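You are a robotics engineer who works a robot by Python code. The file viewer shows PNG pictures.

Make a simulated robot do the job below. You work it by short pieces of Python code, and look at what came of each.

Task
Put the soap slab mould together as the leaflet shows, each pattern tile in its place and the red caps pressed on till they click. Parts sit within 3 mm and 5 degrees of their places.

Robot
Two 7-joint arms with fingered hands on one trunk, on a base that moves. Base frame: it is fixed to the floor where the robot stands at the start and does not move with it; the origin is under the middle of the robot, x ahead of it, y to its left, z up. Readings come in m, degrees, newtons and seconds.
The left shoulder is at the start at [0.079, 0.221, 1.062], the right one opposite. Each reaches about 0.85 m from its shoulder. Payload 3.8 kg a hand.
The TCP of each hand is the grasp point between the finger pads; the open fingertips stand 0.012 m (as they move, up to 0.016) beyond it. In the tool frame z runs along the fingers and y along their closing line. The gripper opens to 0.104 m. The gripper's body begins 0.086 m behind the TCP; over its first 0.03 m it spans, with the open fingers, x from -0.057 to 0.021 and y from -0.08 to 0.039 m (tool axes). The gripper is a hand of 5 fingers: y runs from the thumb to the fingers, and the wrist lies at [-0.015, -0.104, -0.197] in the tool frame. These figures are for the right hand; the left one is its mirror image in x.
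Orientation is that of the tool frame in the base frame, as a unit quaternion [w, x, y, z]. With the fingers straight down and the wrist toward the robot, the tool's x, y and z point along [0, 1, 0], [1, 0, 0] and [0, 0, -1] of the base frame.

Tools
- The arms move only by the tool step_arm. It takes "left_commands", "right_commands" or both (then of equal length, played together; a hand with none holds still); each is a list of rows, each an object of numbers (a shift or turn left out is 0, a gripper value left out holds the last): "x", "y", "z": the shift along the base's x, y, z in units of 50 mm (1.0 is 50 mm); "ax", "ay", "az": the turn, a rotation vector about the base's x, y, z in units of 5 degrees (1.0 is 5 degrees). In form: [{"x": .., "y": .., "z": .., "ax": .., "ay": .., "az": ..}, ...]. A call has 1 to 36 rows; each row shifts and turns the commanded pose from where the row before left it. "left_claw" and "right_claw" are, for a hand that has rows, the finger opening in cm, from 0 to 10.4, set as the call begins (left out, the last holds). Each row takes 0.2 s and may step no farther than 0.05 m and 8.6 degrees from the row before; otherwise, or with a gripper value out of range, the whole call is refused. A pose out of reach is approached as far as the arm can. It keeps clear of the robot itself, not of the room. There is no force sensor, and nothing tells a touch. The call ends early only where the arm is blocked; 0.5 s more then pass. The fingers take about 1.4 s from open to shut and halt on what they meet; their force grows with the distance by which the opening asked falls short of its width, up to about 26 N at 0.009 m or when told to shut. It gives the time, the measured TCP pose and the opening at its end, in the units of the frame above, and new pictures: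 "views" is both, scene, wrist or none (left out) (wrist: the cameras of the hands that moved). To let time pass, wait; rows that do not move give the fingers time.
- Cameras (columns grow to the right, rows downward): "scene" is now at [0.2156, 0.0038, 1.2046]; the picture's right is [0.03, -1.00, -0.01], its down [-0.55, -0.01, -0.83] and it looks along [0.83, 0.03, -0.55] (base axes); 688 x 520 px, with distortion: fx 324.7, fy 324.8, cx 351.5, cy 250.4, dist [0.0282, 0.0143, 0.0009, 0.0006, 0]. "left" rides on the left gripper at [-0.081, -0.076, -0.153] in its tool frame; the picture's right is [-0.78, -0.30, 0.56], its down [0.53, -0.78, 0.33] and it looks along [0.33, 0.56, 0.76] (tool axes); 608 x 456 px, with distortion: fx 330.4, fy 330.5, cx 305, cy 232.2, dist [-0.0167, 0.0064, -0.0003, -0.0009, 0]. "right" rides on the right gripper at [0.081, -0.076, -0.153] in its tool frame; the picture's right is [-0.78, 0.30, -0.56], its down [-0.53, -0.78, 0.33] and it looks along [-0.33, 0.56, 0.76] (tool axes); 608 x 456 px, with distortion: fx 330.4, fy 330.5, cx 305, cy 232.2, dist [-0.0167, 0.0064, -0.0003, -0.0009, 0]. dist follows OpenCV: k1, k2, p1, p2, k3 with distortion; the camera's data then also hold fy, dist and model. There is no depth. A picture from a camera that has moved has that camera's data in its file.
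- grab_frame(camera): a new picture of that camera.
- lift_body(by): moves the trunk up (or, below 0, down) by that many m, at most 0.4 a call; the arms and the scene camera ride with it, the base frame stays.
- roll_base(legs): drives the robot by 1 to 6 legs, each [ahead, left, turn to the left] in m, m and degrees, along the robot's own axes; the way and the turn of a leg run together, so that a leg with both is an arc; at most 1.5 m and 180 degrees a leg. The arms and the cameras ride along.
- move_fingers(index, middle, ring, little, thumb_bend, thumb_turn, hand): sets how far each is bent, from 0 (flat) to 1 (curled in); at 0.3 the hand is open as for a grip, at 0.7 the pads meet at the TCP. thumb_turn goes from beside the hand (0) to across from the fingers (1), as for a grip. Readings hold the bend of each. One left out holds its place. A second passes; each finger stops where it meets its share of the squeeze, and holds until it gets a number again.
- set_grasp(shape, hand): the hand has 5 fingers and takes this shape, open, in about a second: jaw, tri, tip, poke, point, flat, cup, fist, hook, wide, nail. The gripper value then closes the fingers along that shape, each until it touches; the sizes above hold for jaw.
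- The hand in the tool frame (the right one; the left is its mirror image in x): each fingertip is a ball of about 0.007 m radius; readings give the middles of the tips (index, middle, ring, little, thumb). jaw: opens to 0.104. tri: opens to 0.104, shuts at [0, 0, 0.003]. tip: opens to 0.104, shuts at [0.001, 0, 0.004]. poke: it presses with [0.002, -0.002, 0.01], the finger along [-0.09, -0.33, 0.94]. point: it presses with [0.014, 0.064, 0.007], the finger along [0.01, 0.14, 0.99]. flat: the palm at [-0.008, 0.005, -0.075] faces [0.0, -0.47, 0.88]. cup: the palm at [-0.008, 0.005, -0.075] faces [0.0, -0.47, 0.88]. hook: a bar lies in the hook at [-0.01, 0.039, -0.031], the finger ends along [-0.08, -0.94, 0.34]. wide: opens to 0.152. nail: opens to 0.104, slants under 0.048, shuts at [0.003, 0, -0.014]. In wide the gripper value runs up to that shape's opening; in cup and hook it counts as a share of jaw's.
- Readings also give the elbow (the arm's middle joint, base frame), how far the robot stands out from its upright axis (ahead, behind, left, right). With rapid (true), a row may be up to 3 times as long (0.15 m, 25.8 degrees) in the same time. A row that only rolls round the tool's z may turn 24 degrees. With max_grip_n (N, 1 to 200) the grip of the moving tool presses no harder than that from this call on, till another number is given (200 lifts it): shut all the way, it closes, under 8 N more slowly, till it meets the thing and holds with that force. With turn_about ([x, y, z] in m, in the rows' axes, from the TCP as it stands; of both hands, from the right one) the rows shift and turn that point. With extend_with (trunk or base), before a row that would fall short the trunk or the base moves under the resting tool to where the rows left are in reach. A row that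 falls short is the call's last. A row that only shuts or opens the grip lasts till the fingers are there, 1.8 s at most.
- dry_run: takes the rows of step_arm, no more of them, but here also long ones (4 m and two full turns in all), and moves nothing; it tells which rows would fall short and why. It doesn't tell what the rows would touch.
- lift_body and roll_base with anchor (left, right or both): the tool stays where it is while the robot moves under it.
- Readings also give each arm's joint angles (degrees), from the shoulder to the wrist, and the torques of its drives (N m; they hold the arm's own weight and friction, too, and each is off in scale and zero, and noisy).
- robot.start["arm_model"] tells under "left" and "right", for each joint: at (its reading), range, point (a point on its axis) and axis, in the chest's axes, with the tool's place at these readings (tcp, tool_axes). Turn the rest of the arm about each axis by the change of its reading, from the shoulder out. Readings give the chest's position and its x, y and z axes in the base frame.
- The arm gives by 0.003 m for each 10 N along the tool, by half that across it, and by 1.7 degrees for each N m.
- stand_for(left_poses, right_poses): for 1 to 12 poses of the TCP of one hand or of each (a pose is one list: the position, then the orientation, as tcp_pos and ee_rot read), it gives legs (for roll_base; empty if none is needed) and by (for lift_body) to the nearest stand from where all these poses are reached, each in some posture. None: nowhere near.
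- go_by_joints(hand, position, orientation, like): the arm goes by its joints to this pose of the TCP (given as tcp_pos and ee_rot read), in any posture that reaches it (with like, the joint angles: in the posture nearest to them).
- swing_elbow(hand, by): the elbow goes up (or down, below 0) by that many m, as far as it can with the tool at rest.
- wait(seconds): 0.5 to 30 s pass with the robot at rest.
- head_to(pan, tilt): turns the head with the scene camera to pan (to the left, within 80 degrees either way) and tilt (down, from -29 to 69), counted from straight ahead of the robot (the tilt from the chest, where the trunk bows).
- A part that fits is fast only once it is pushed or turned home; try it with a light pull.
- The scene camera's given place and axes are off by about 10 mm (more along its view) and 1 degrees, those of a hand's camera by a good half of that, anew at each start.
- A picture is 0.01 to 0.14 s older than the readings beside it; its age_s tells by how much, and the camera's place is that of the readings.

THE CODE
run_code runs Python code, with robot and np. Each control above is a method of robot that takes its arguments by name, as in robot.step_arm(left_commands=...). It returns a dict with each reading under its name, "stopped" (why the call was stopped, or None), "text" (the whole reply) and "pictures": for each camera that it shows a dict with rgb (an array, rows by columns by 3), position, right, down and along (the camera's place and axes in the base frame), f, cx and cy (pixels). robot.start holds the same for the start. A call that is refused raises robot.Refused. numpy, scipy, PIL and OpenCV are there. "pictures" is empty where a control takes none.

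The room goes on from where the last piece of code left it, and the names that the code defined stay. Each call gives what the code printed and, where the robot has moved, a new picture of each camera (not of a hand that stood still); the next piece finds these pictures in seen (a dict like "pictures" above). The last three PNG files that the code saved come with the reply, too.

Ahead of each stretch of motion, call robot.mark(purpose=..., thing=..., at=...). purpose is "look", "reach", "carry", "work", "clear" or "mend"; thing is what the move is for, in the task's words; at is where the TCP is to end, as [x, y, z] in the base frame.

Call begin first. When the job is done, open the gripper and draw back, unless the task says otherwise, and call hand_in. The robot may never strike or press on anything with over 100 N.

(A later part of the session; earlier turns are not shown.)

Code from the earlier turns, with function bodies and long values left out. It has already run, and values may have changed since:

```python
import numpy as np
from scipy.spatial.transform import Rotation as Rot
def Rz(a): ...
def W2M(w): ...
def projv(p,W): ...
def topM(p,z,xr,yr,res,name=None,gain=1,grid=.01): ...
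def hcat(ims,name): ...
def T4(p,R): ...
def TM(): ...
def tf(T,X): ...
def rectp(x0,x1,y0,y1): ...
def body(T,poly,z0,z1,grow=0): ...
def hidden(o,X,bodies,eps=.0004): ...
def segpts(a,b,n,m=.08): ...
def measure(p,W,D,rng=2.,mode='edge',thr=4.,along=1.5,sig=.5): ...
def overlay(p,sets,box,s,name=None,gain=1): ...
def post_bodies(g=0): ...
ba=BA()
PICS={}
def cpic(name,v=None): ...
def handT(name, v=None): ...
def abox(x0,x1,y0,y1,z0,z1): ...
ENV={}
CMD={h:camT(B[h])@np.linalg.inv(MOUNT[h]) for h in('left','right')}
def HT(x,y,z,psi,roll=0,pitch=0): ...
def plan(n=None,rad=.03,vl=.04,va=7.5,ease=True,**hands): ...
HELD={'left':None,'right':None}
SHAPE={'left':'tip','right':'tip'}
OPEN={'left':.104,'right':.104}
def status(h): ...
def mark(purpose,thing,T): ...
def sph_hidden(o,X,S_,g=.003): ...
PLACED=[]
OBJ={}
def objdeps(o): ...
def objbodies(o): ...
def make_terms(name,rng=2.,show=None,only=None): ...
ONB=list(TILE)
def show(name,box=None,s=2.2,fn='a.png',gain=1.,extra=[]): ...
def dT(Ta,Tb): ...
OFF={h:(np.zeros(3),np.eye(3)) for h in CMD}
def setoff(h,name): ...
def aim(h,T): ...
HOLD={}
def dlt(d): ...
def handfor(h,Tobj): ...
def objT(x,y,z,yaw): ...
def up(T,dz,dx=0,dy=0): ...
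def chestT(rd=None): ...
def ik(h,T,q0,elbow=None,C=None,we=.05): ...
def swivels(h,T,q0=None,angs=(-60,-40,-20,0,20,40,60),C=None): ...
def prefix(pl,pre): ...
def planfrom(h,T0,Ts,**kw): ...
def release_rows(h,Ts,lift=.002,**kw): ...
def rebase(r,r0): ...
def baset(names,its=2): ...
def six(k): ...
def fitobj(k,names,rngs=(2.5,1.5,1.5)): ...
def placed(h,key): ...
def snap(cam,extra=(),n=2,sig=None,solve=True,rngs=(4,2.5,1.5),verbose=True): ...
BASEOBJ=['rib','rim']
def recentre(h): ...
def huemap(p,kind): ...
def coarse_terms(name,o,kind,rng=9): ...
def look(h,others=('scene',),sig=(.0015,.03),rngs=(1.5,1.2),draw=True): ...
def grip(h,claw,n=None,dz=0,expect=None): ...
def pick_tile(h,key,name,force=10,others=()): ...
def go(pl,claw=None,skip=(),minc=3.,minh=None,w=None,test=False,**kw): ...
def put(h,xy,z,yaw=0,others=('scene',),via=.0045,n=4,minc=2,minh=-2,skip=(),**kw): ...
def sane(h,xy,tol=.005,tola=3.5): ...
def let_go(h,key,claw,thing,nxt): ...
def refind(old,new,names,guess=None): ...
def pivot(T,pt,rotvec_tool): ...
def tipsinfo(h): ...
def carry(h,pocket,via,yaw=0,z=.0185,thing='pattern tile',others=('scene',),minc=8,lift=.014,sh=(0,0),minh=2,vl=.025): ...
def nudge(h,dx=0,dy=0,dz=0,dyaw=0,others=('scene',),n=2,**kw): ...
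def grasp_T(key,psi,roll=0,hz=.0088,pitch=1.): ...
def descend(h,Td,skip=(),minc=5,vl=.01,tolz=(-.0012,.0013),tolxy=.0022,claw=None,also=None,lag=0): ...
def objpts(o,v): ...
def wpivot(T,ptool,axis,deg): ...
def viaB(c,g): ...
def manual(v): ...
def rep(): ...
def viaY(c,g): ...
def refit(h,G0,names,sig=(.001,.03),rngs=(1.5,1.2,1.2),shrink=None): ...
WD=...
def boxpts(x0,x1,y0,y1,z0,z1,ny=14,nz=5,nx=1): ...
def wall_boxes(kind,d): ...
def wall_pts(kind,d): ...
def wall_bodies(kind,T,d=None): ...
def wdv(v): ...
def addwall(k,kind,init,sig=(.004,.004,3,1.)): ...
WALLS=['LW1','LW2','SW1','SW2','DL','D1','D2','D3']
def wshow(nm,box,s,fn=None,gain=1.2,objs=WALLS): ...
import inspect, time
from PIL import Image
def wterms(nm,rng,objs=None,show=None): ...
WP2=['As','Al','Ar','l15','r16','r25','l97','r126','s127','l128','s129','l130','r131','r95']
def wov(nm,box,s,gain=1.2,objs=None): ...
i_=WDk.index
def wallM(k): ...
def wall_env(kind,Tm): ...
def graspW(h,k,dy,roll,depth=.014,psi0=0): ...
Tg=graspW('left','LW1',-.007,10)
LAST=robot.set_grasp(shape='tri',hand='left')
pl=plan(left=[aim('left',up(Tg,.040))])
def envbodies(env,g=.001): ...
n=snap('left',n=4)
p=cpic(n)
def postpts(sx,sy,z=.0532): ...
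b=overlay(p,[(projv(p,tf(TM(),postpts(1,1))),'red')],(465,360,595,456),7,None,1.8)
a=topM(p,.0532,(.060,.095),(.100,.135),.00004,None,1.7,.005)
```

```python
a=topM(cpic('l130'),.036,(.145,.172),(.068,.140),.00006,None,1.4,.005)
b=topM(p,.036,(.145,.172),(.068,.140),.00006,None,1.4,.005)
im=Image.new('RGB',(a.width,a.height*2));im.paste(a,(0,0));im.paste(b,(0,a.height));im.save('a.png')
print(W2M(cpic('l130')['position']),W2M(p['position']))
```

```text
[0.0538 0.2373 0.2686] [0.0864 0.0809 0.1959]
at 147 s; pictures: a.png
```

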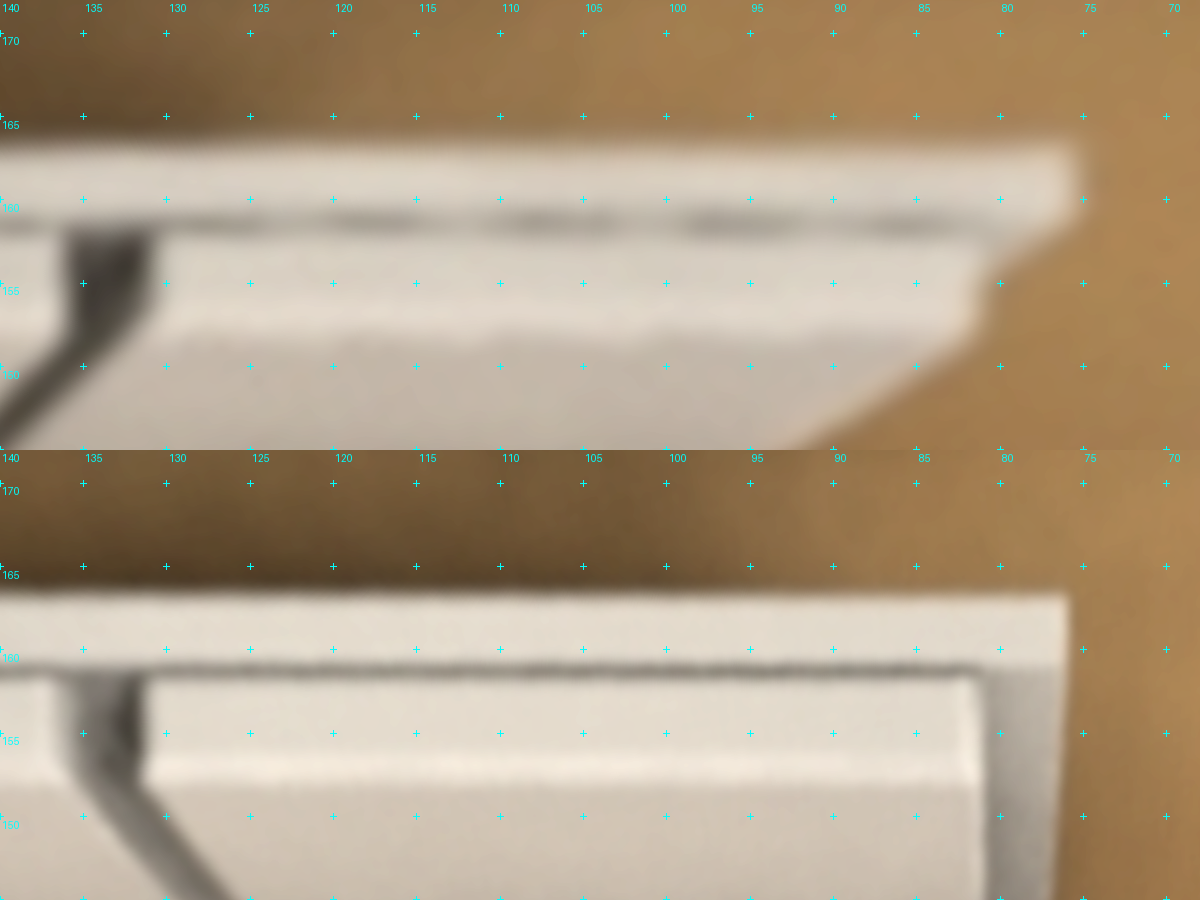

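```python
BEV=.0012
def wall_pts(kind,d):
    B_=wall_boxes(kind,d);o=[]
    if kind in('LW','SW'):
        x0,x1,y0,y1,z0,z1=B_[0];o+=[segpts([x1,y0,z],[x1,y1,z],40,.02) for z in(z0,z1)]+[segpts([x,y,z0],[x,y,z1],9,.08) for x in(x0,x1) for y in(y0,y1)]+[segpts([x0,y,z],[x1,y,z],2,.4) for y in(y0,y1) for z in(z0,z1)]
        for x0,x1,y0,y1,z0,z1 in B_[1:]: o+=[segpts([x0,y0,z],[x0,y1,z],8,.1) for z in(z0+BEV*.8,z1-BEV)]+[segpts([x0,y,z0],[x0,y,z1],5,.12) for y in(y0+BEV*.5,y1-BEV*.5)]
    else:
        t=d['td']/2;L=B_[0][3];H=d['HD'];o+=[segpts([x,y,-H],[x,y,0],9,.08) for x in(-t,t) for y in(-L,L)]
        zs,zo=(0,-H) if kind=='DL' else (-H,0)
        o+=[segpts([x,-L,zo],[x,L,zo],30,.03) for x in(-t,t)]
        for b in B_[1:]:
            o+=[segpts([x,b[2],zs],[x,b[3],zs],8 if kind=='DL' else 14,.08) for x in(-t,t)]
            o+=[segpts([x,y,b[4]],[x,y,b[5]],3,.2) for x in(-t,t) for y in b[2:4] if abs(abs(y)-L)>1e-6 and abs(y)<.06]
    return np.concatenate(o)
m,s=ba.pr['wd'];m=m.copy();s=s.copy()
for k,v in dict(tb=.0044,tp=.0062,H=.050,td=.003,sw=.004,sh=.025,LDL=.2262).items(): m[i_(k)]=v;ba.v['wd'][i_(k)]=v
for k in('td','sw','sh'): s[i_(k)]=.00002
ba.pr['wd']=(m,s);ba.v['zb'][0]=-.014
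WP3=WP2+['l133']
t0=time.time()
for rng in (1.5,1.2,1.0):
    t=sum([wterms(n_,rng,['LW1','LW2','SW1','SW2']) for n_ in WP3],[])+make_terms('l133',1.5,only=BASEOBJ+PLACED); ba.solve(t,['LW1','LW2','SW1','SW2','wd','zb','el133'])
print({k:round(float(v)*1000,2) for k,v in wdv(ba.v).items()},ba.v['zb'])
for k in WALLS[:4]: print(k,(ba.v[k][:2]*1000).round(2),ba.v[k][2:].round(2),(ba.sd[k][:2]*1000).round(2))
for n_ in WP3:
    t=wterms(n_,1.2,WALLS[:4]); r=np.concatenate([f[0](ba.v) for f in t]+[[0]])*.4; print(n_,len(r),np.median(np.abs(r)).round(2),end='; ')
wov('l133',(270,90,540,345),5,1.4).save('a.png')
```

```text
{'tb': 4.43, 'tp': 6.75, 'H': 50.04, 'LbL': 225.05, 'LpL': 216.18, 'LbS': 143.81, 'LpS': 135.1, 'gw': 2.46, 'td': 3.0, 'HD': 50.0, 'LDL': 226.2, 'LDS': 146.0, 'sw': 4.0, 'sh': 25.0} [-0.0136]
LW1 [160.97 188.52] [0.02 0.04] [0.04 0.03]
LW2 [220.79 188.48] [0.05 0.03] [0.05 0.04]
SW1 [ 186.01 -150.93] [179.36   0.07] [0.04 0.05]
SW2 [ 238.3  -168.19] [0.59 0.  ] [0.06 0.06]
As 347 0.19; Al 362 0.25; Ar 257 0.13; l15 336 0.24; r16 313 0.27; r25 271 0.14; l97 395 0.18; r126 302 0.16; s127 349 0.25; l128 390 0.22; s129 349 0.24; l130 391 0.25; r131 302 0.15; r95 136 0.17; l133 162 0.27;
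at 147 s; pictures: a.png
```

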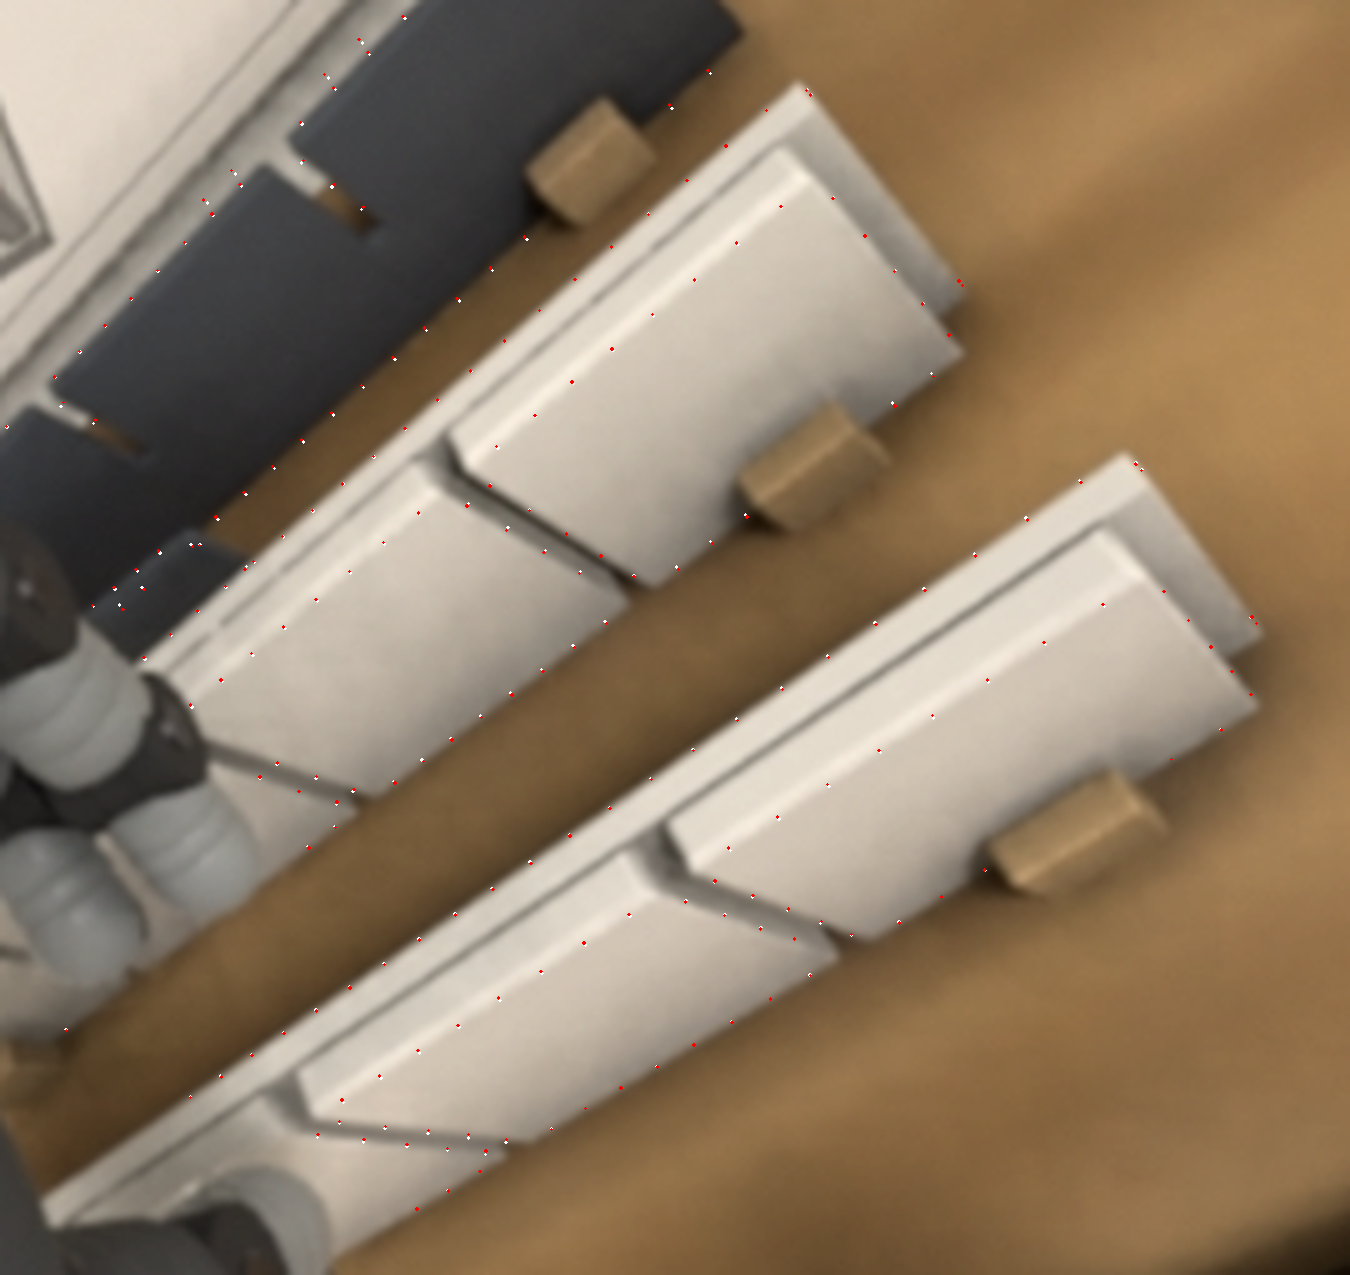

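```python
def silh(o,W,D,bodies,dl=.0002):
    r=W-o;n3=np.cross(r,D);n3/=np.linalg.norm(n3,axis=1)[:,None]+1e-12
    a=hidden(o,o+1.6*(r+dl*n3),bodies,0);b=hidden(o,o+1.6*(r-dl*n3),bodies,0);return a!=b
def make_terms(name,rng=2.,show=None,only=None):
    e=PICS[name];p=cpic(name);bod=post_bodies()+list(e['occ'])+[body(TM(),rectp(-.095,.095,-.136,.136),-.014,-.0002 if not e.get('deep') else -.004)]
    own={o:objbodies(o) for o in e['objs']}
    for o in own: bod=bod+own[o]
    T_=[];sets=[]
    for o in (only or e['objs']):
        if o not in e['objs']: continue
        T,q=objpts(o,ba.v);W=tf(T,q[:,:3]);D=q[:,3:]@T[:3,:3].T;wk=OBJ.get(o,{}).get('kind') if o in OBJ else None;wk=wk if wk in('LW','SW','DL','DS','CAP') else None
        uv,n,ok,st,_=measure(p,W,D,rng,'ridge' if o=='rib' else 'edge',thr=1 if o=='rib' else 3,sig=(.5 if o!='rib' else max(.8,.0012*330/np.linalg.norm(W.mean(0)-p['position']))))
        ok&=((W-p['position'])@p['along'])>.03
        hid=hidden(p['position'],W,bod); ok&=~hid
        if wk: hid|=hidden(p['position'],W,own[o],.0001);ok&=~hid
        if o in('rib','rim'):
            near=[b+np.array([0,0,0,.004]) for k in own for b in own[k]]+[b+np.array([0,0,0,.002]) for b in e['occ']]
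            if near: ok&=~hidden(p['position'],W,near)
        else:
            near=[b+np.array([0,0,0,.0015]) for k in own if k!=o and k in OBJ and OBJ[k].get('kind') in('LW','SW','DL','DS','CAP') for b in own[k]]
            if near and not wk: ok&=~hidden(p['position'],W,near)
        if e.get('sph') is not None: ok&=~sph_hidden(p['position'],W,e['sph'])
        if o not in('rib','rim'): # drop edges that nearly coincide with a parallel one in the picture
            u=projv(p,W); d=np.c_[n[:,1],-n[:,0]]; df=u[None]-u[:,None]
            sep=np.abs((df*n[:,None]).sum(2)); alo=np.abs((df*d[:,None]).sum(2)); par=np.abs(D@D.T)>.99
            dW=W[None]-W[:,None]; offl=np.linalg.norm(dW-(dW*D[:,None]).sum(2)[...,None]*D[:,None],axis=2)>.001
            drop=((sep<2.2)&(alo<8)&par&offl&~hid[None]).any(1)
            if wk:
                sl=silh(p['position'],W,D,own[o]); drop=((sep<2.2)&(alo<8)&par&offl&(~hid&sl)[None]).any(1)|(drop&~sl)
                if wk in('DL','DS'): drop|=~sl
            ok&=~drop
        def fn(v,o=o,ok=ok,uv=uv[ok],n=n[ok]):
            T,q=objpts(o,v); return ((projv(cpic(name,v),tf(T,q[ok,:3]))-uv)*n).sum(1)/.4
        if ok.any(): T_.append((fn,objdeps(o)+[e['cam'],'e'+name],True))
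        sets+=[(projv(p,W[ok]),'white'),(uv[ok],'red')]
    return (T_,sets) if show else T_
m,s=ba.pr['wd']
for k,v in dict(HD=.0482,LDS=.1448,gw=.004,LpL=.2162,LpS=.1345).items(): m[i_(k)]=v;ba.v['wd'][i_(k)]=v
s[i_('gw')]=.00002;s[i_('sw')]=.001;s[i_('td')]=.0003
for rng in (2,1.5,1.0):
    t=sum([wterms(n_,rng) for n_ in WP3],[])+make_terms('l133',1.5,only=BASEOBJ+PLACED); ba.solve(t,WALLS+['wd','zb','el133'])
print({k:round(float(v)*1000,2) for k,v in wdv(ba.v).items()},ba.v['zb'])
for k in WALLS: print(k,(ba.v[k][:2]*1000).round(2),ba.v[k][2:].round(2),(ba.sd[k][:2]*1000).round(2))
for n_ in WP3:
    t=wterms(n_,1.2,WALLS[4:]); r=np.concatenate([f[0](ba.v) for f in t]+[[0]])*.4; print(n_,len(r),np.median(np.abs(r)).round(2),end='; ')
hcat([wov('l133',(250,45,430,225),5,1.6),wov('l133',(425,380,505,456),6,1.8)],'a.png')
hcat([wov('s129',(110,230,275,270),6,1.4),wov('s129',(360,228,450,260),6,1.4)],'b.png')
hcat([wov('s129',(90,300,200,430),6,1.6),wov('l130',(240,0,290,110),6,1.5),wov('r131',(340,0,400,145),6,1.2)],'c.png')
```

```text
{'tb': 4.45, 'tp': 6.76, 'H': 50.08, 'LbL': 224.62, 'LpL': 215.88, 'LbS': 143.86, 'LpS': 135.16, 'gw': 3.95, 'td': 2.63, 'HD': 47.79, 'LDL': 226.39, 'LDS': 145.82, 'sw': 3.79, 'sh': 25.0} [-0.0136]
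LW1 [160.96 188.25] [0.01 0.04] [0.04 0.04]
LW2 [220.76 188.1 ] [0.05 0.03] [0.05 0.04]
SW1 [ 186.04 -150.94] [179.37   0.07] [0.04 0.04]
SW2 [ 238.28 -168.13] [0.59 0.  ] [0.06 0.05]
DL [281.61 188.35] [0.09 0.23] [0.09 0.1 ]
D1 [ 19.93 150.19] [89.46  0.  ] [0.04 0.03]
D2 [241.65 244.91] [-3.44 -0.  ] [0.07 0.12]
D3 [ 297.08 -210.25] [ 6.71 -0.  ] [0.06 0.08]
As 197 0.15; Al 159 0.18; Ar 83 0.15; l15 156 0.16; r16 120 0.22; r25 128 0.16; l97 135 0.26; r126 108 0.17; s127 176 0.16; l128 134 0.23; s129 176 0.15; l130 134 0.27; r131 108 0.18; r95 40 0.23; l133 62 0.06;
at 147 s; pictures: a.png, b.png, c.png
```

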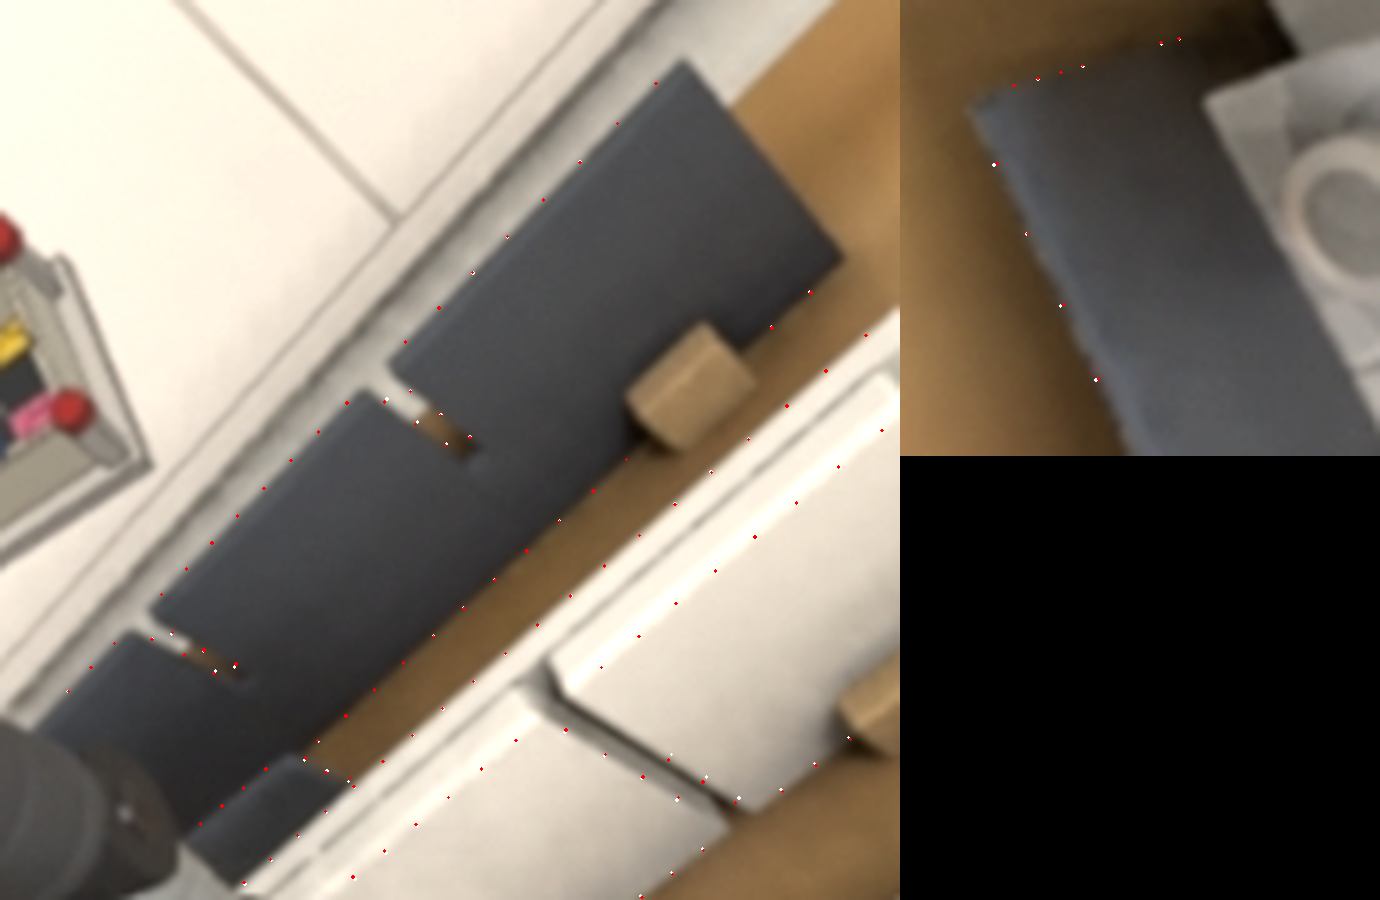

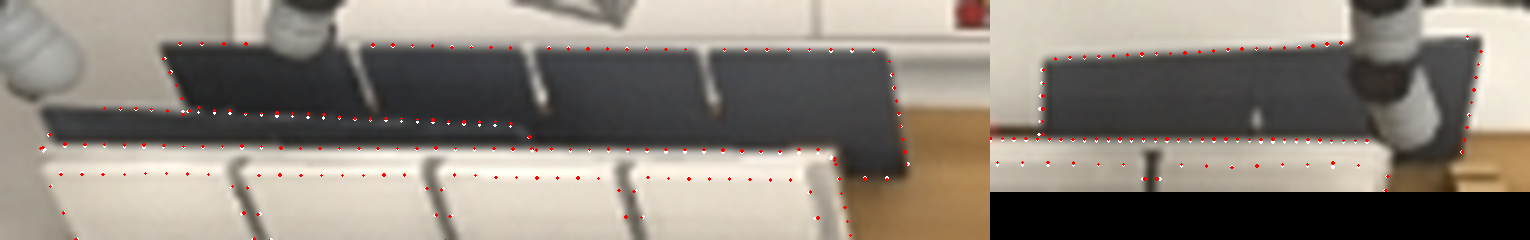

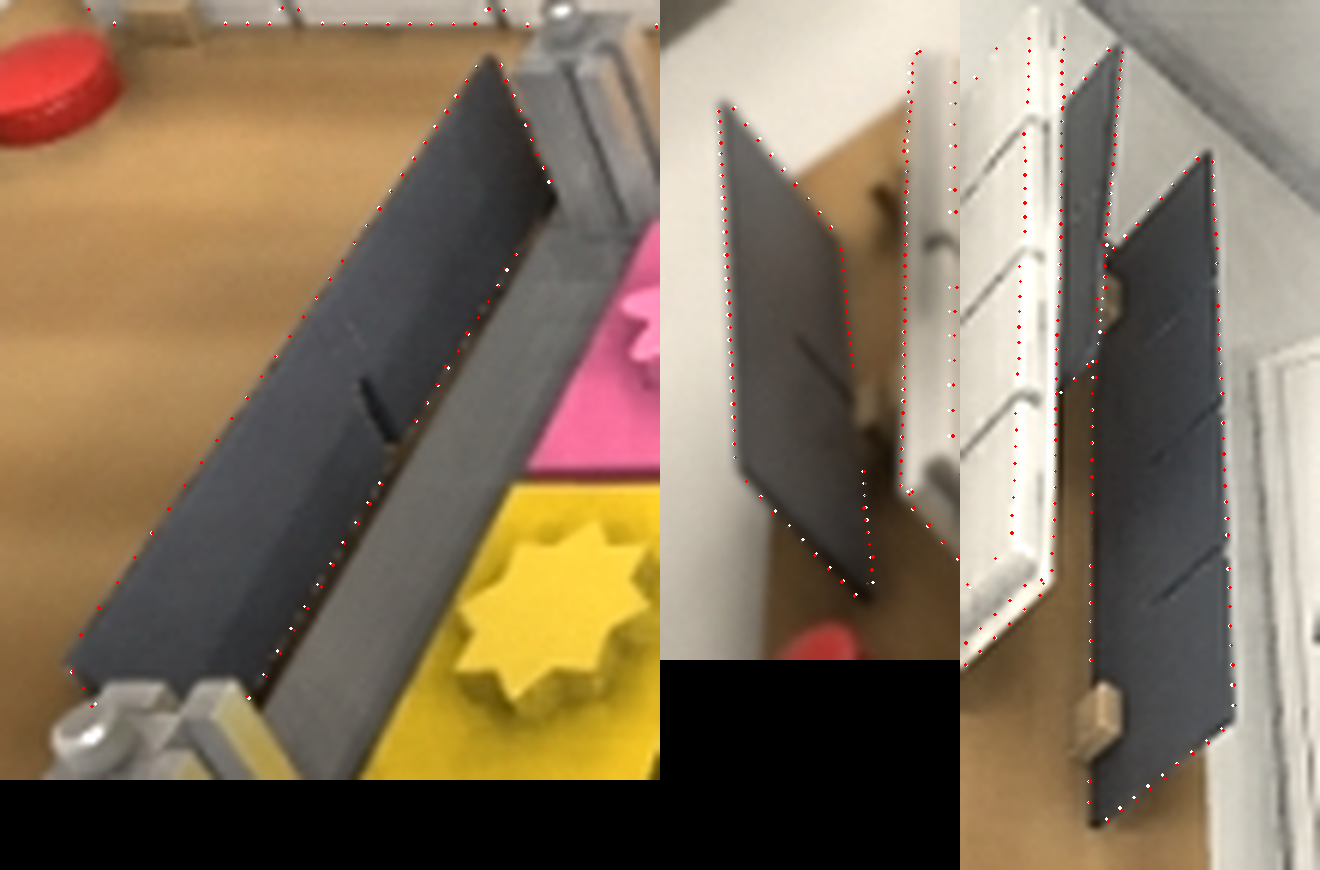

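```python
src=inspect.getsource(make_terms).replace("drop=((sep<2.2)&(alo<8)&par&offl&(~hid&sl)[None]).any(1)|(drop&~sl)","drop=((sep<2.2)&(sep>.8)&(alo<8)&par&offl&(~hid&sl)[None]).any(1)|(drop&~sl)")
import linecache
def redef(src,tag):
    fn='<redef %s %d>'%(tag,int(time.time()*1000)%10**8);linecache.cache[fn]=(len(src),None,src.splitlines(True),fn);exec(compile(src,fn,'exec'),globals())
redef(src,'mt')
WD.update(wdv(ba.v))
for k in WALLS: ENV[k]=wall_env(OBJ[k]['kind'],wallM(k))
ONB[:]=list(WALLS)
GX,GY=.0758,.1168
Tg=graspW('left','LW1',-.008,10);setoff('left','l133')
n=descend('left',Tg,skip=('LW1',),minc=5,vl=.015,tolz=(-.002,.002),tolxy=.0015)
print(np.array(LAST['left_fingertips']))
show(n,(150,100,560,456),3,'a.png',1.5)
```

```text
hand-cmd [-0.8 -2.4 -0.4] [-0.28 -0.06  0.02]
left 5 rows; hand (13.6, 'LW2', 5) load (99, '', 0) 
left t 148.1 M [158.6 180.1  21.9] err [ 0.2 -2.5 -0.9] [-0.19 -0.06  0.05] open 0.0285 elbow [-215.  356.  214.] q [102.1, 63.5, -87.3, 103.2, 57.3, -70.0, 43.2] chest z 1.0746
l134 n 249 med 0.25 e [ 0.4  0.5  0.5 -0.2 -0.3 -1.1]
at grasp [ 0.5  0.3 -0.2] [ 0.16  0.08 -0.06]
[[-0.008   0.0206  0.0038]
 [ 0.0083  0.0215  0.0034]
 [ 0.0247 -0.007  -0.0556]
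 [ 0.0364 -0.0075 -0.0622]
 [ 0.0002 -0.0217  0.0029]]
at 148 s; pictures: scene, left, a.png
```

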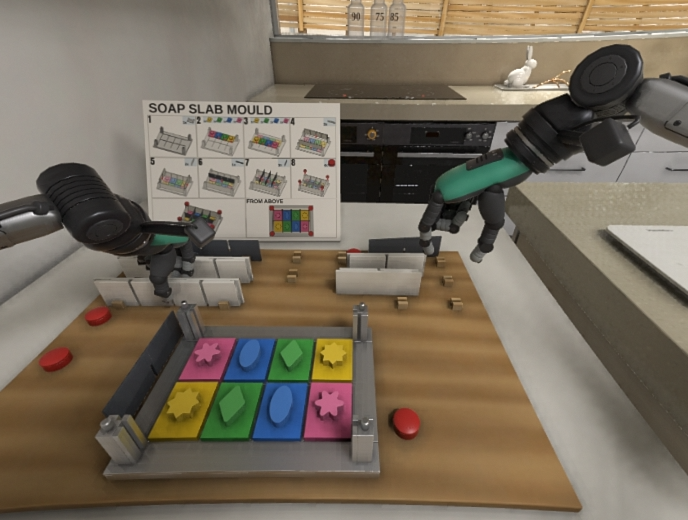

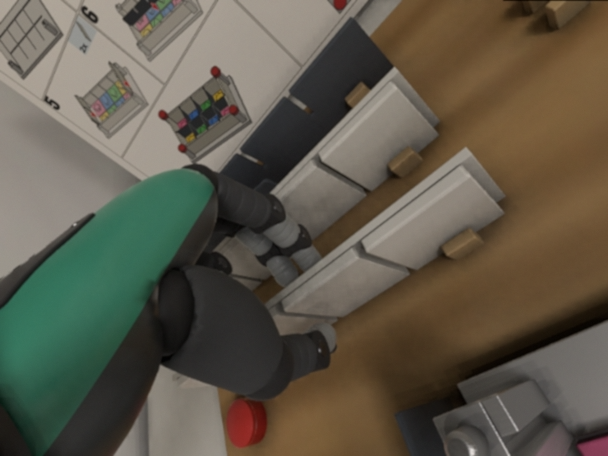

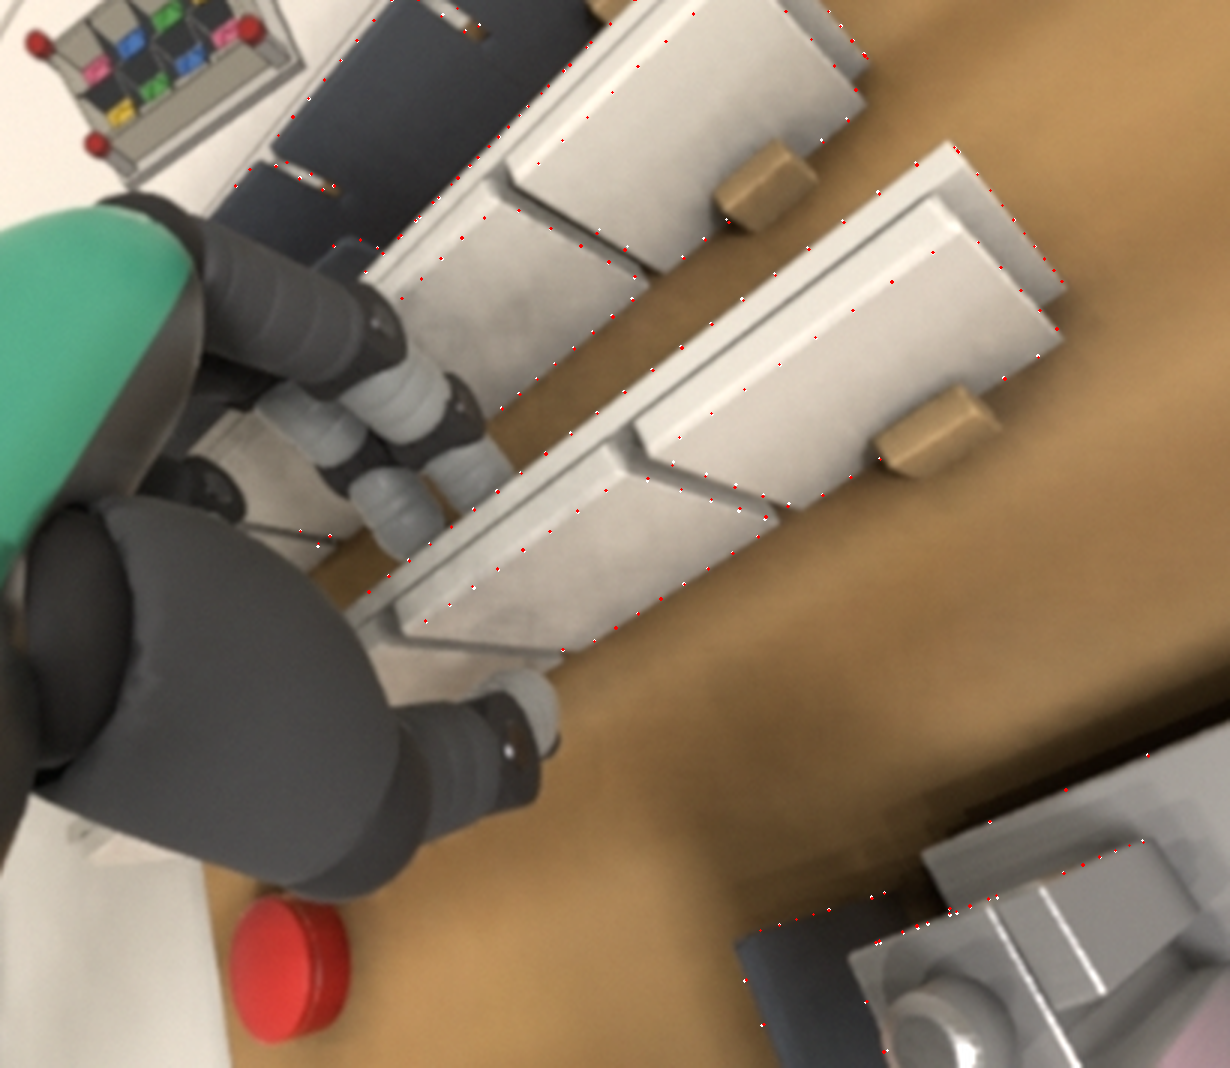

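```python
for k in [k for k in ENV if k.startswith('post')]: del ENV[k]
for sx,a in((1,'F'),(-1,'N')):
    for sy,b in((1,'L'),(-1,'R')):
        for j,(x0,x1,y0,y1) in enumerate([(72.5,87.5,113.5,128.5),(67.5,73.1,108.5,114.1),(78.5,87.5,108.5,113.5),(67.5,72.5,119.5,128.5)]):
            ENV['post%s%s%d'%(a,b,j)]=abox(sx*x0,sx*x1,sy*y0,sy*y1,0,53.2)
redef(inspect.getsource(look).replace("deps=[k,'e'+hn])","deps=[k,'e'+hn],kind=H_['kind'])"),'look')
def wall_sph(kind,G):
    o=[]
    for x0,x1,y0,y1,z0,z1 in wall_boxes(kind,wdv(ba.v)):
        ys=np.unique(np.r_[np.linspace(y0,y1,max(2,int((y1-y0)/.004))),y0+.002,y1-.002])
        o+=[[x,y,z0,0] for x in(x0,x1) for y in ys]+[[x,y,z,0] for x in(x0,x1) for y in(y0,y1) for z in np.linspace(z0,z1,8)]
    o=np.array(o);return np.c_[tf(G,o[:,:3]),o[:,3]]
def hold_wall(h,k,name):
    kind=OBJ[k]['kind'];G=np.linalg.inv(handT(name))@OBJ[k]['T'](ba.v);d=wdv(ba.v);P=wall_pts(kind,d);B0=wall_boxes(kind,d)
    HOLD[h]=dict(G=G,kind=kind,pts=lambda v:P,bodies=lambda T:wall_bodies(kind,T,d),key=k);HELD[h]=wall_sph(kind,G)
    if k in ONB: ONB.remove(k)
    ENV.pop(k,None)
def ends(h):
    Tm=HOLD[h]['Tm'];kind=HOLD[h]['kind'];d=wdv(ba.v);L=d[dict(LW='LbL',SW='LbS',DL='LDL',DS='LDS')[kind]]/2;H=d['H' if kind in('LW','SW') else 'HD']
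    for s in(1,-1): print('  end',s,'bottom',(tf(Tm,[0,s*L,-H])*1000).round(1),'top',(tf(Tm,[0,s*L,0])*1000).round(1))
def lookw(h,others=('scene',),sig=(.0015,.02),rngs=(2.5,1.5,1.2),**kw):
    hn=look(h,others,sig,rngs,**kw);HELD[h]=wall_sph(HOLD[h]['kind'],HOLD[h]['G']);ends(h);return hn
hold_wall('left','LW1',n)
r=grip('left',0,n=14,expect=(.003,.013))
hn=lookw('left')
```

```text
left t 149.6 M [158.7 180.3  22. ] err [ 0.3 -2.3 -0.8] [-0.19 -0.06  0.05] open 0.0061 elbow [-215.  356.  214.] q [102.1, 63.5, -87.3, 103.2, 57.2, -69.9, 43.2] chest z 1.0745
tips [-0.0095  0.0095  0.0037] [0.0088 0.0087 0.0036] [ 0.0256 -0.0072 -0.0574] [ 0.     -0.0117  0.0029] [0.68, 0.69, 0.96, 0.97, 0.66, 1.0]
l135 n 172 med 0.16 e [ 0.7  0.5  0.5 -0.3 -1.1 -2.4]
s136 n 1121 med 0.12 e [ 0.4 -0.1  0.  -0.4 -0.8  0.5]
  l135 held pts 49 0.12
  s136 held pts 124 0.16
slip mm [-0.1 -0.1 -0.2] deg [0.  0.3 0. ] sd [0.16 0.05 0.2 ] [0.09 0.14 0.08]
held at [160.9 188.2  36.1] ypr [ 0.1   0.15 -0.01]
hand-cmd [-0.3 -2.  -0.7] [-0.15 -0.12  0.03]
  end 1 bottom [160.5 300.5 -14. ] top [160.7 300.5  36.1]
  end -1 bottom [160.9  75.9 -14. ] top [161.1  75.9  36.1]
at 150 s; pictures: scene, left, held.png
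```

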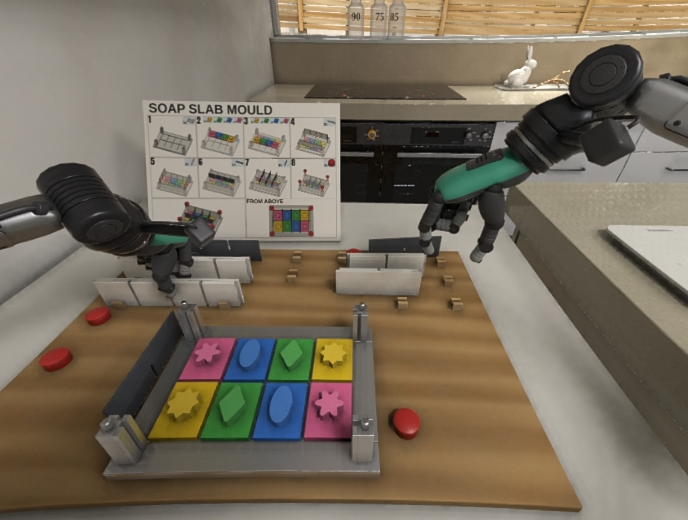

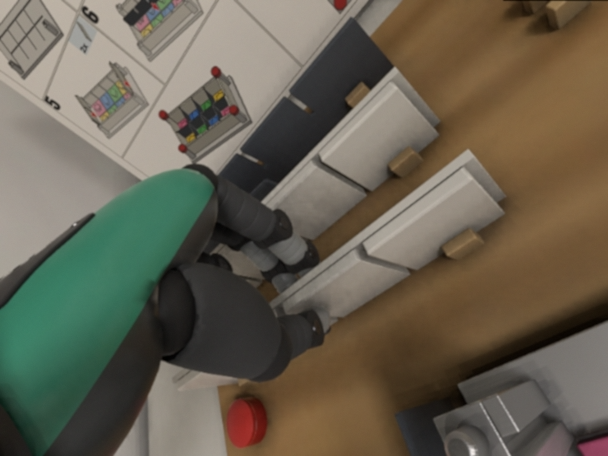

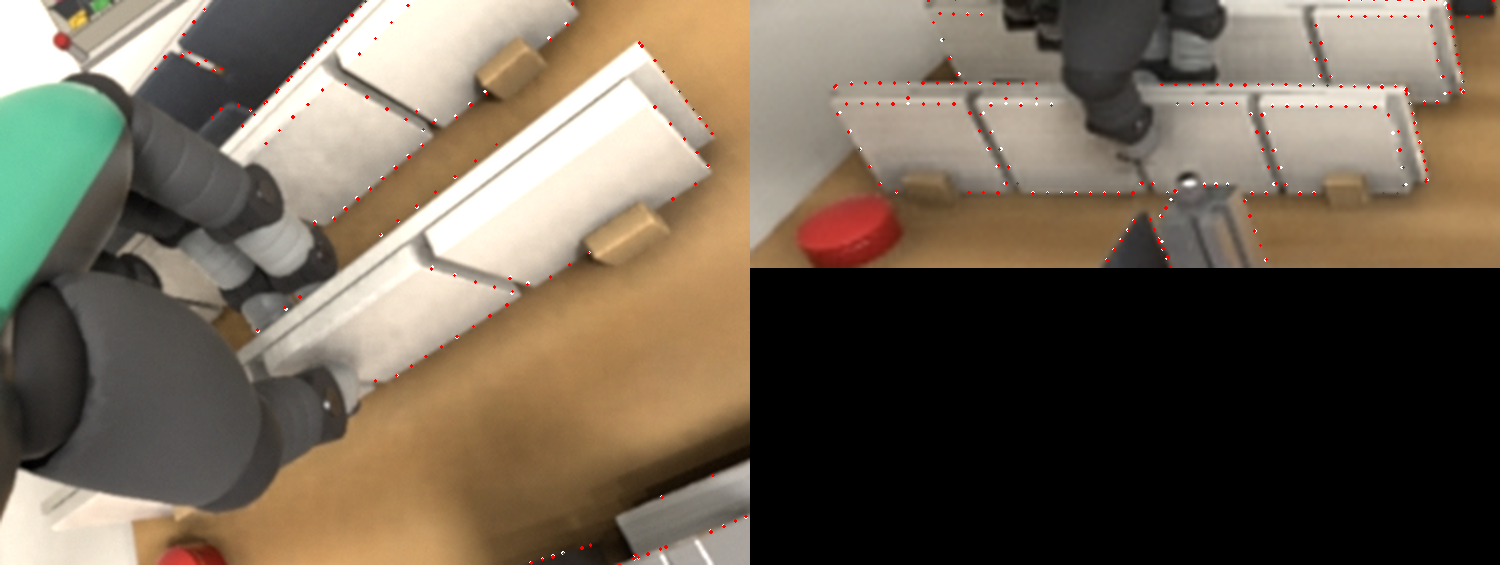

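```python
p=cpic('l135');k='h135';T,q=objpts(k,ba.v)
ims=[]
for o in (k,'LW2'):
    t,sets=make_terms('l135',1.5,True,only=[o]);T,q=objpts(o,ba.v)
    ims.append(overlay(p,[(projv(p,tf(T,q[:,:3])),'blue')]+sets,(260,120,520,340),3.5,None,1.3))
hcat(ims,'a.png');print(PICS['l135']['objs'],len(PICS['l135']['occ']),list(ENV))
```

```text
['rib', 'rim', 'LW2', 'SW1', 'SW2', 'DL', 'D1', 'D2', 'D3', 'G2p21', 'B1bp43', 'P1p58', 'Y1p70', 'G1bp94', 'P2p105', 'B2p114', 'Y2p125', 'h135'] 16 ['pinFL', 'pinFR', 'pinNL', 'pinNR', 'LW2', 'DL', 'D2', 'SW1', 'SW2', 'D3', 'D1', 'leaf', 'rack0', 'rack1', 'rack2', 'rack3', 'rack4', 'rack5', 'rack6', 'rack7', 'rack8', 'rack9', 'rackL0', 'rackL1', 'rackL2', 'rackL3', 'rackL4', 'rackL5', 'postFL0', 'postFL1', 'postFL2', 'postFL3', 'postFR0', 'postFR1', 'postFR2', 'postFR3', 'postNL0', 'postNL1', 'postNL2', 'postNL3', 'postNR0', 'postNR1', 'postNR2', 'postNR3']
at 150 s; pictures: a.png
```

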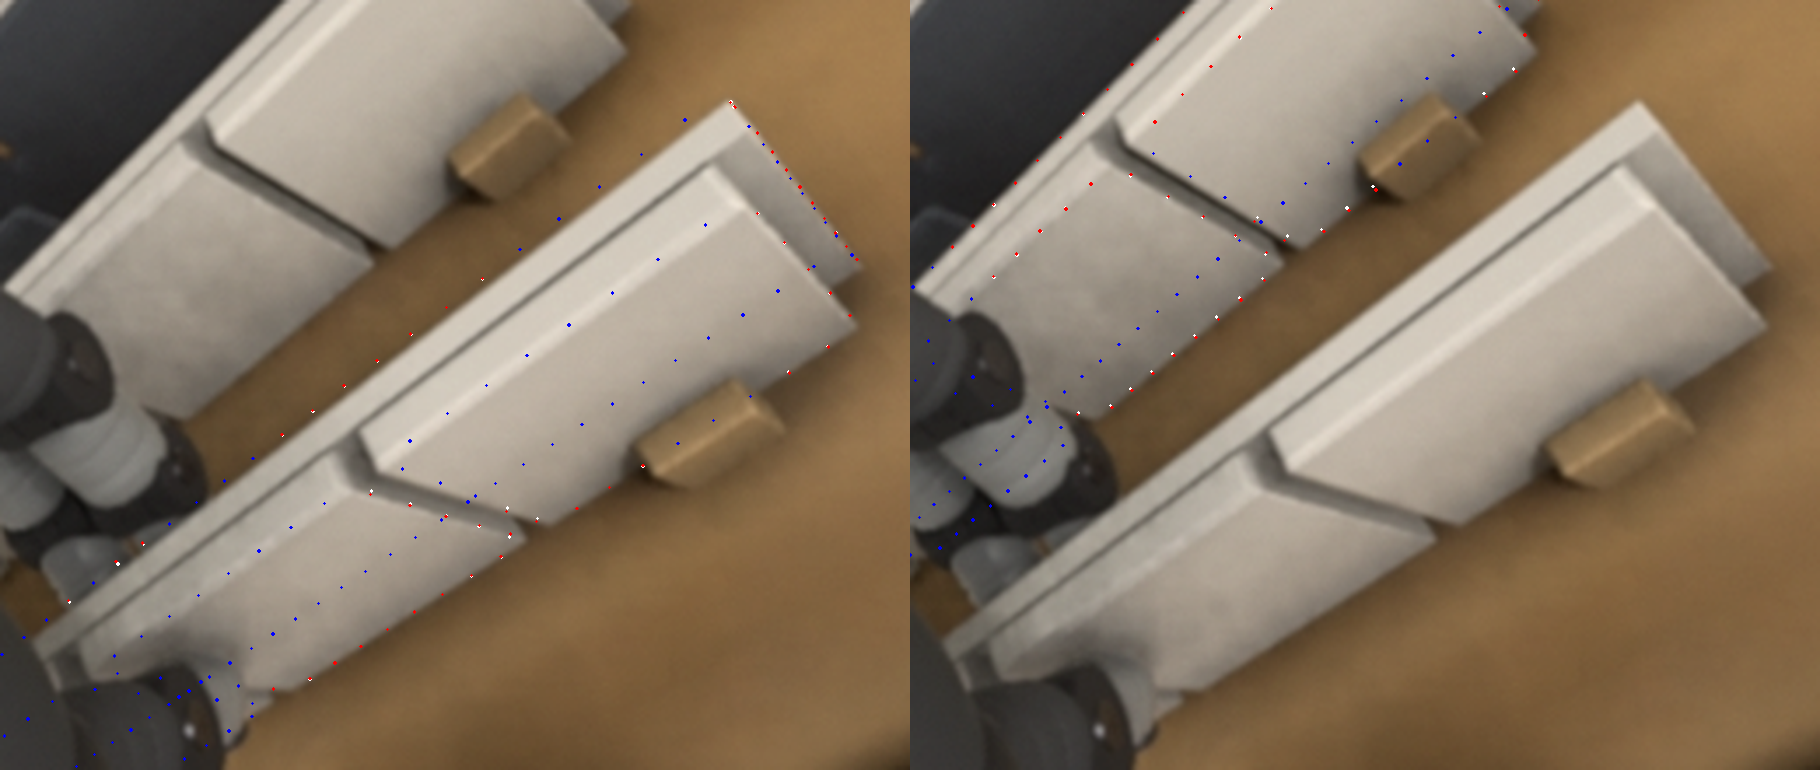

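```python
def refitw(h,G0=None,names=None,sig=(.002,.04),rngs=(6,4,2.5,1.5,1.2)):
    refit(h,HOLD[h]['G'] if G0 is None else G0,names or HOLD[h]['names'],sig,rngs);HELD[h]=wall_sph(HOLD[h]['kind'],HOLD[h]['G']);ends(h)
refitw('left')
```

```text
[(73, np.float64(0.2)), (127, np.float64(0.21))]
slip mm [-0.9 -0.  -0.3] deg [ 0.1 -1.3 -0. ] held at [160.  188.1  36. ] ypr [ 0.1  -1.03  0.11]
hand-cmd [-0.3 -2.1 -0.5] [-0.08 -0.02  0.04]
  end 1 bottom [160.7 300.5 -13.8] top [159.8 300.4  36.2]
  end -1 bottom [161.1  75.9 -14.3] top [160.2  75.8  35.8]
at 150 s; pictures: held.png
```

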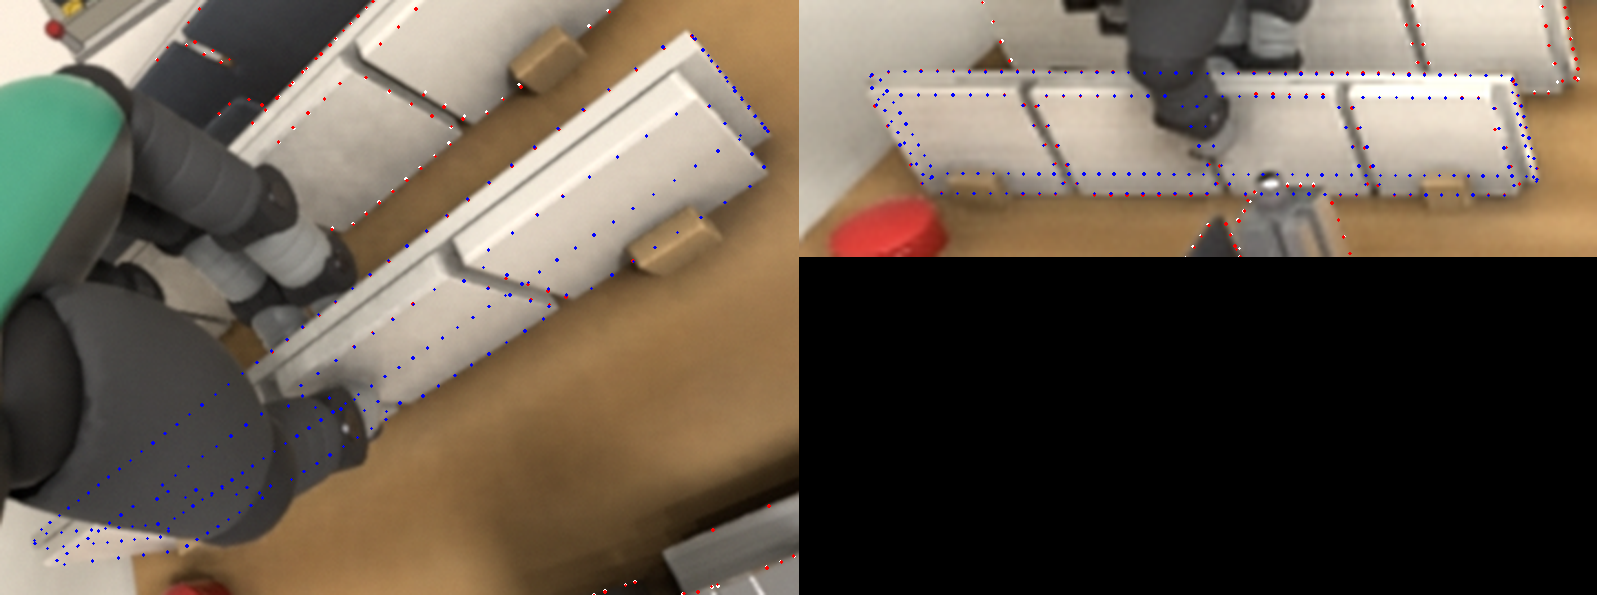

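```python
def lookw(h,others=('scene',),sig=(.002,.03),rngs=(6,4,2.5,1.5,1.2),**kw):
    hn=look(h,others,sig,rngs,**kw);HELD[h]=wall_sph(HOLD[h]['kind'],HOLD[h]['G']);ends(h);return hn
def wallT(x,y,zb,yaw,kind,tilt=0,lean=0): # pose of a wall whose bottom centre is at x,y,zb
    H=wdv(ba.v)['H' if kind in('LW','SW') else 'HD'];return TM()@T4([x,y,zb],Rz(yaw)@Rot.from_euler('xy',[tilt,lean],degrees=True).as_matrix())@T4([0,0,H],np.eye(3))
Tend=handfor('left',wallT(-GX,0,0,-180,'LW'))
mark('carry','first long wall',Tend)
pl=plan(left=[up(CMD['left'],.075)],vl=.02)
go(pl,minc=3,minh=-3,skip=('rackL0','rackL1'))
hn=lookw('left',('scene','right'))
```

```text
left 6 rows; hand (19.3, 'LW2', 1) load (43.0, 'rackL2', 1) 
left t 151.3 M [157.9 180.6  97.8] err [-0.4 -2.  -0. ] [-0.19 -0.04 -0.11] open 0.0057 elbow [-208.  352.  234.] q [109.5, 62.2, -84.0, 101.5, 63.9, -77.6, 38.4] chest z 1.0741
l137 n 180 med 0.15 e [-0.5 -0.3  1.1  2.   1.  -0.6]
s138 n 1143 med 0.11 e [ 0.2 -0.1  0.1 -0.4 -0.3  0. ]
r139 n 864 med 0.11 e [-0.2 -0.4  1.3  0.4  0.6  0.5]
  l137 held pts 86 0.19
  s138 held pts 139 0.33
  r139 held pts 51 0.15
slip mm [ 1.4 -0.1 -0.1] deg [-0.2  2.9 -2.7] sd [0.11 0.04 0.15] [0.07 0.09 0.05]
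held at [161.  187.3 111. ] ypr [-2.72  1.9  -0.25]
hand-cmd [-0.7 -2.8 -0.4] [-0.26  0.06 -0.04]
  end 1 bottom [164.7 299.3  60.4] top [166.3 299.5 110.5]
  end -1 bottom [154.1  74.9  61.4] top [155.7  75.1 111.5]
at 151 s; pictures: scene, left, held.png
```

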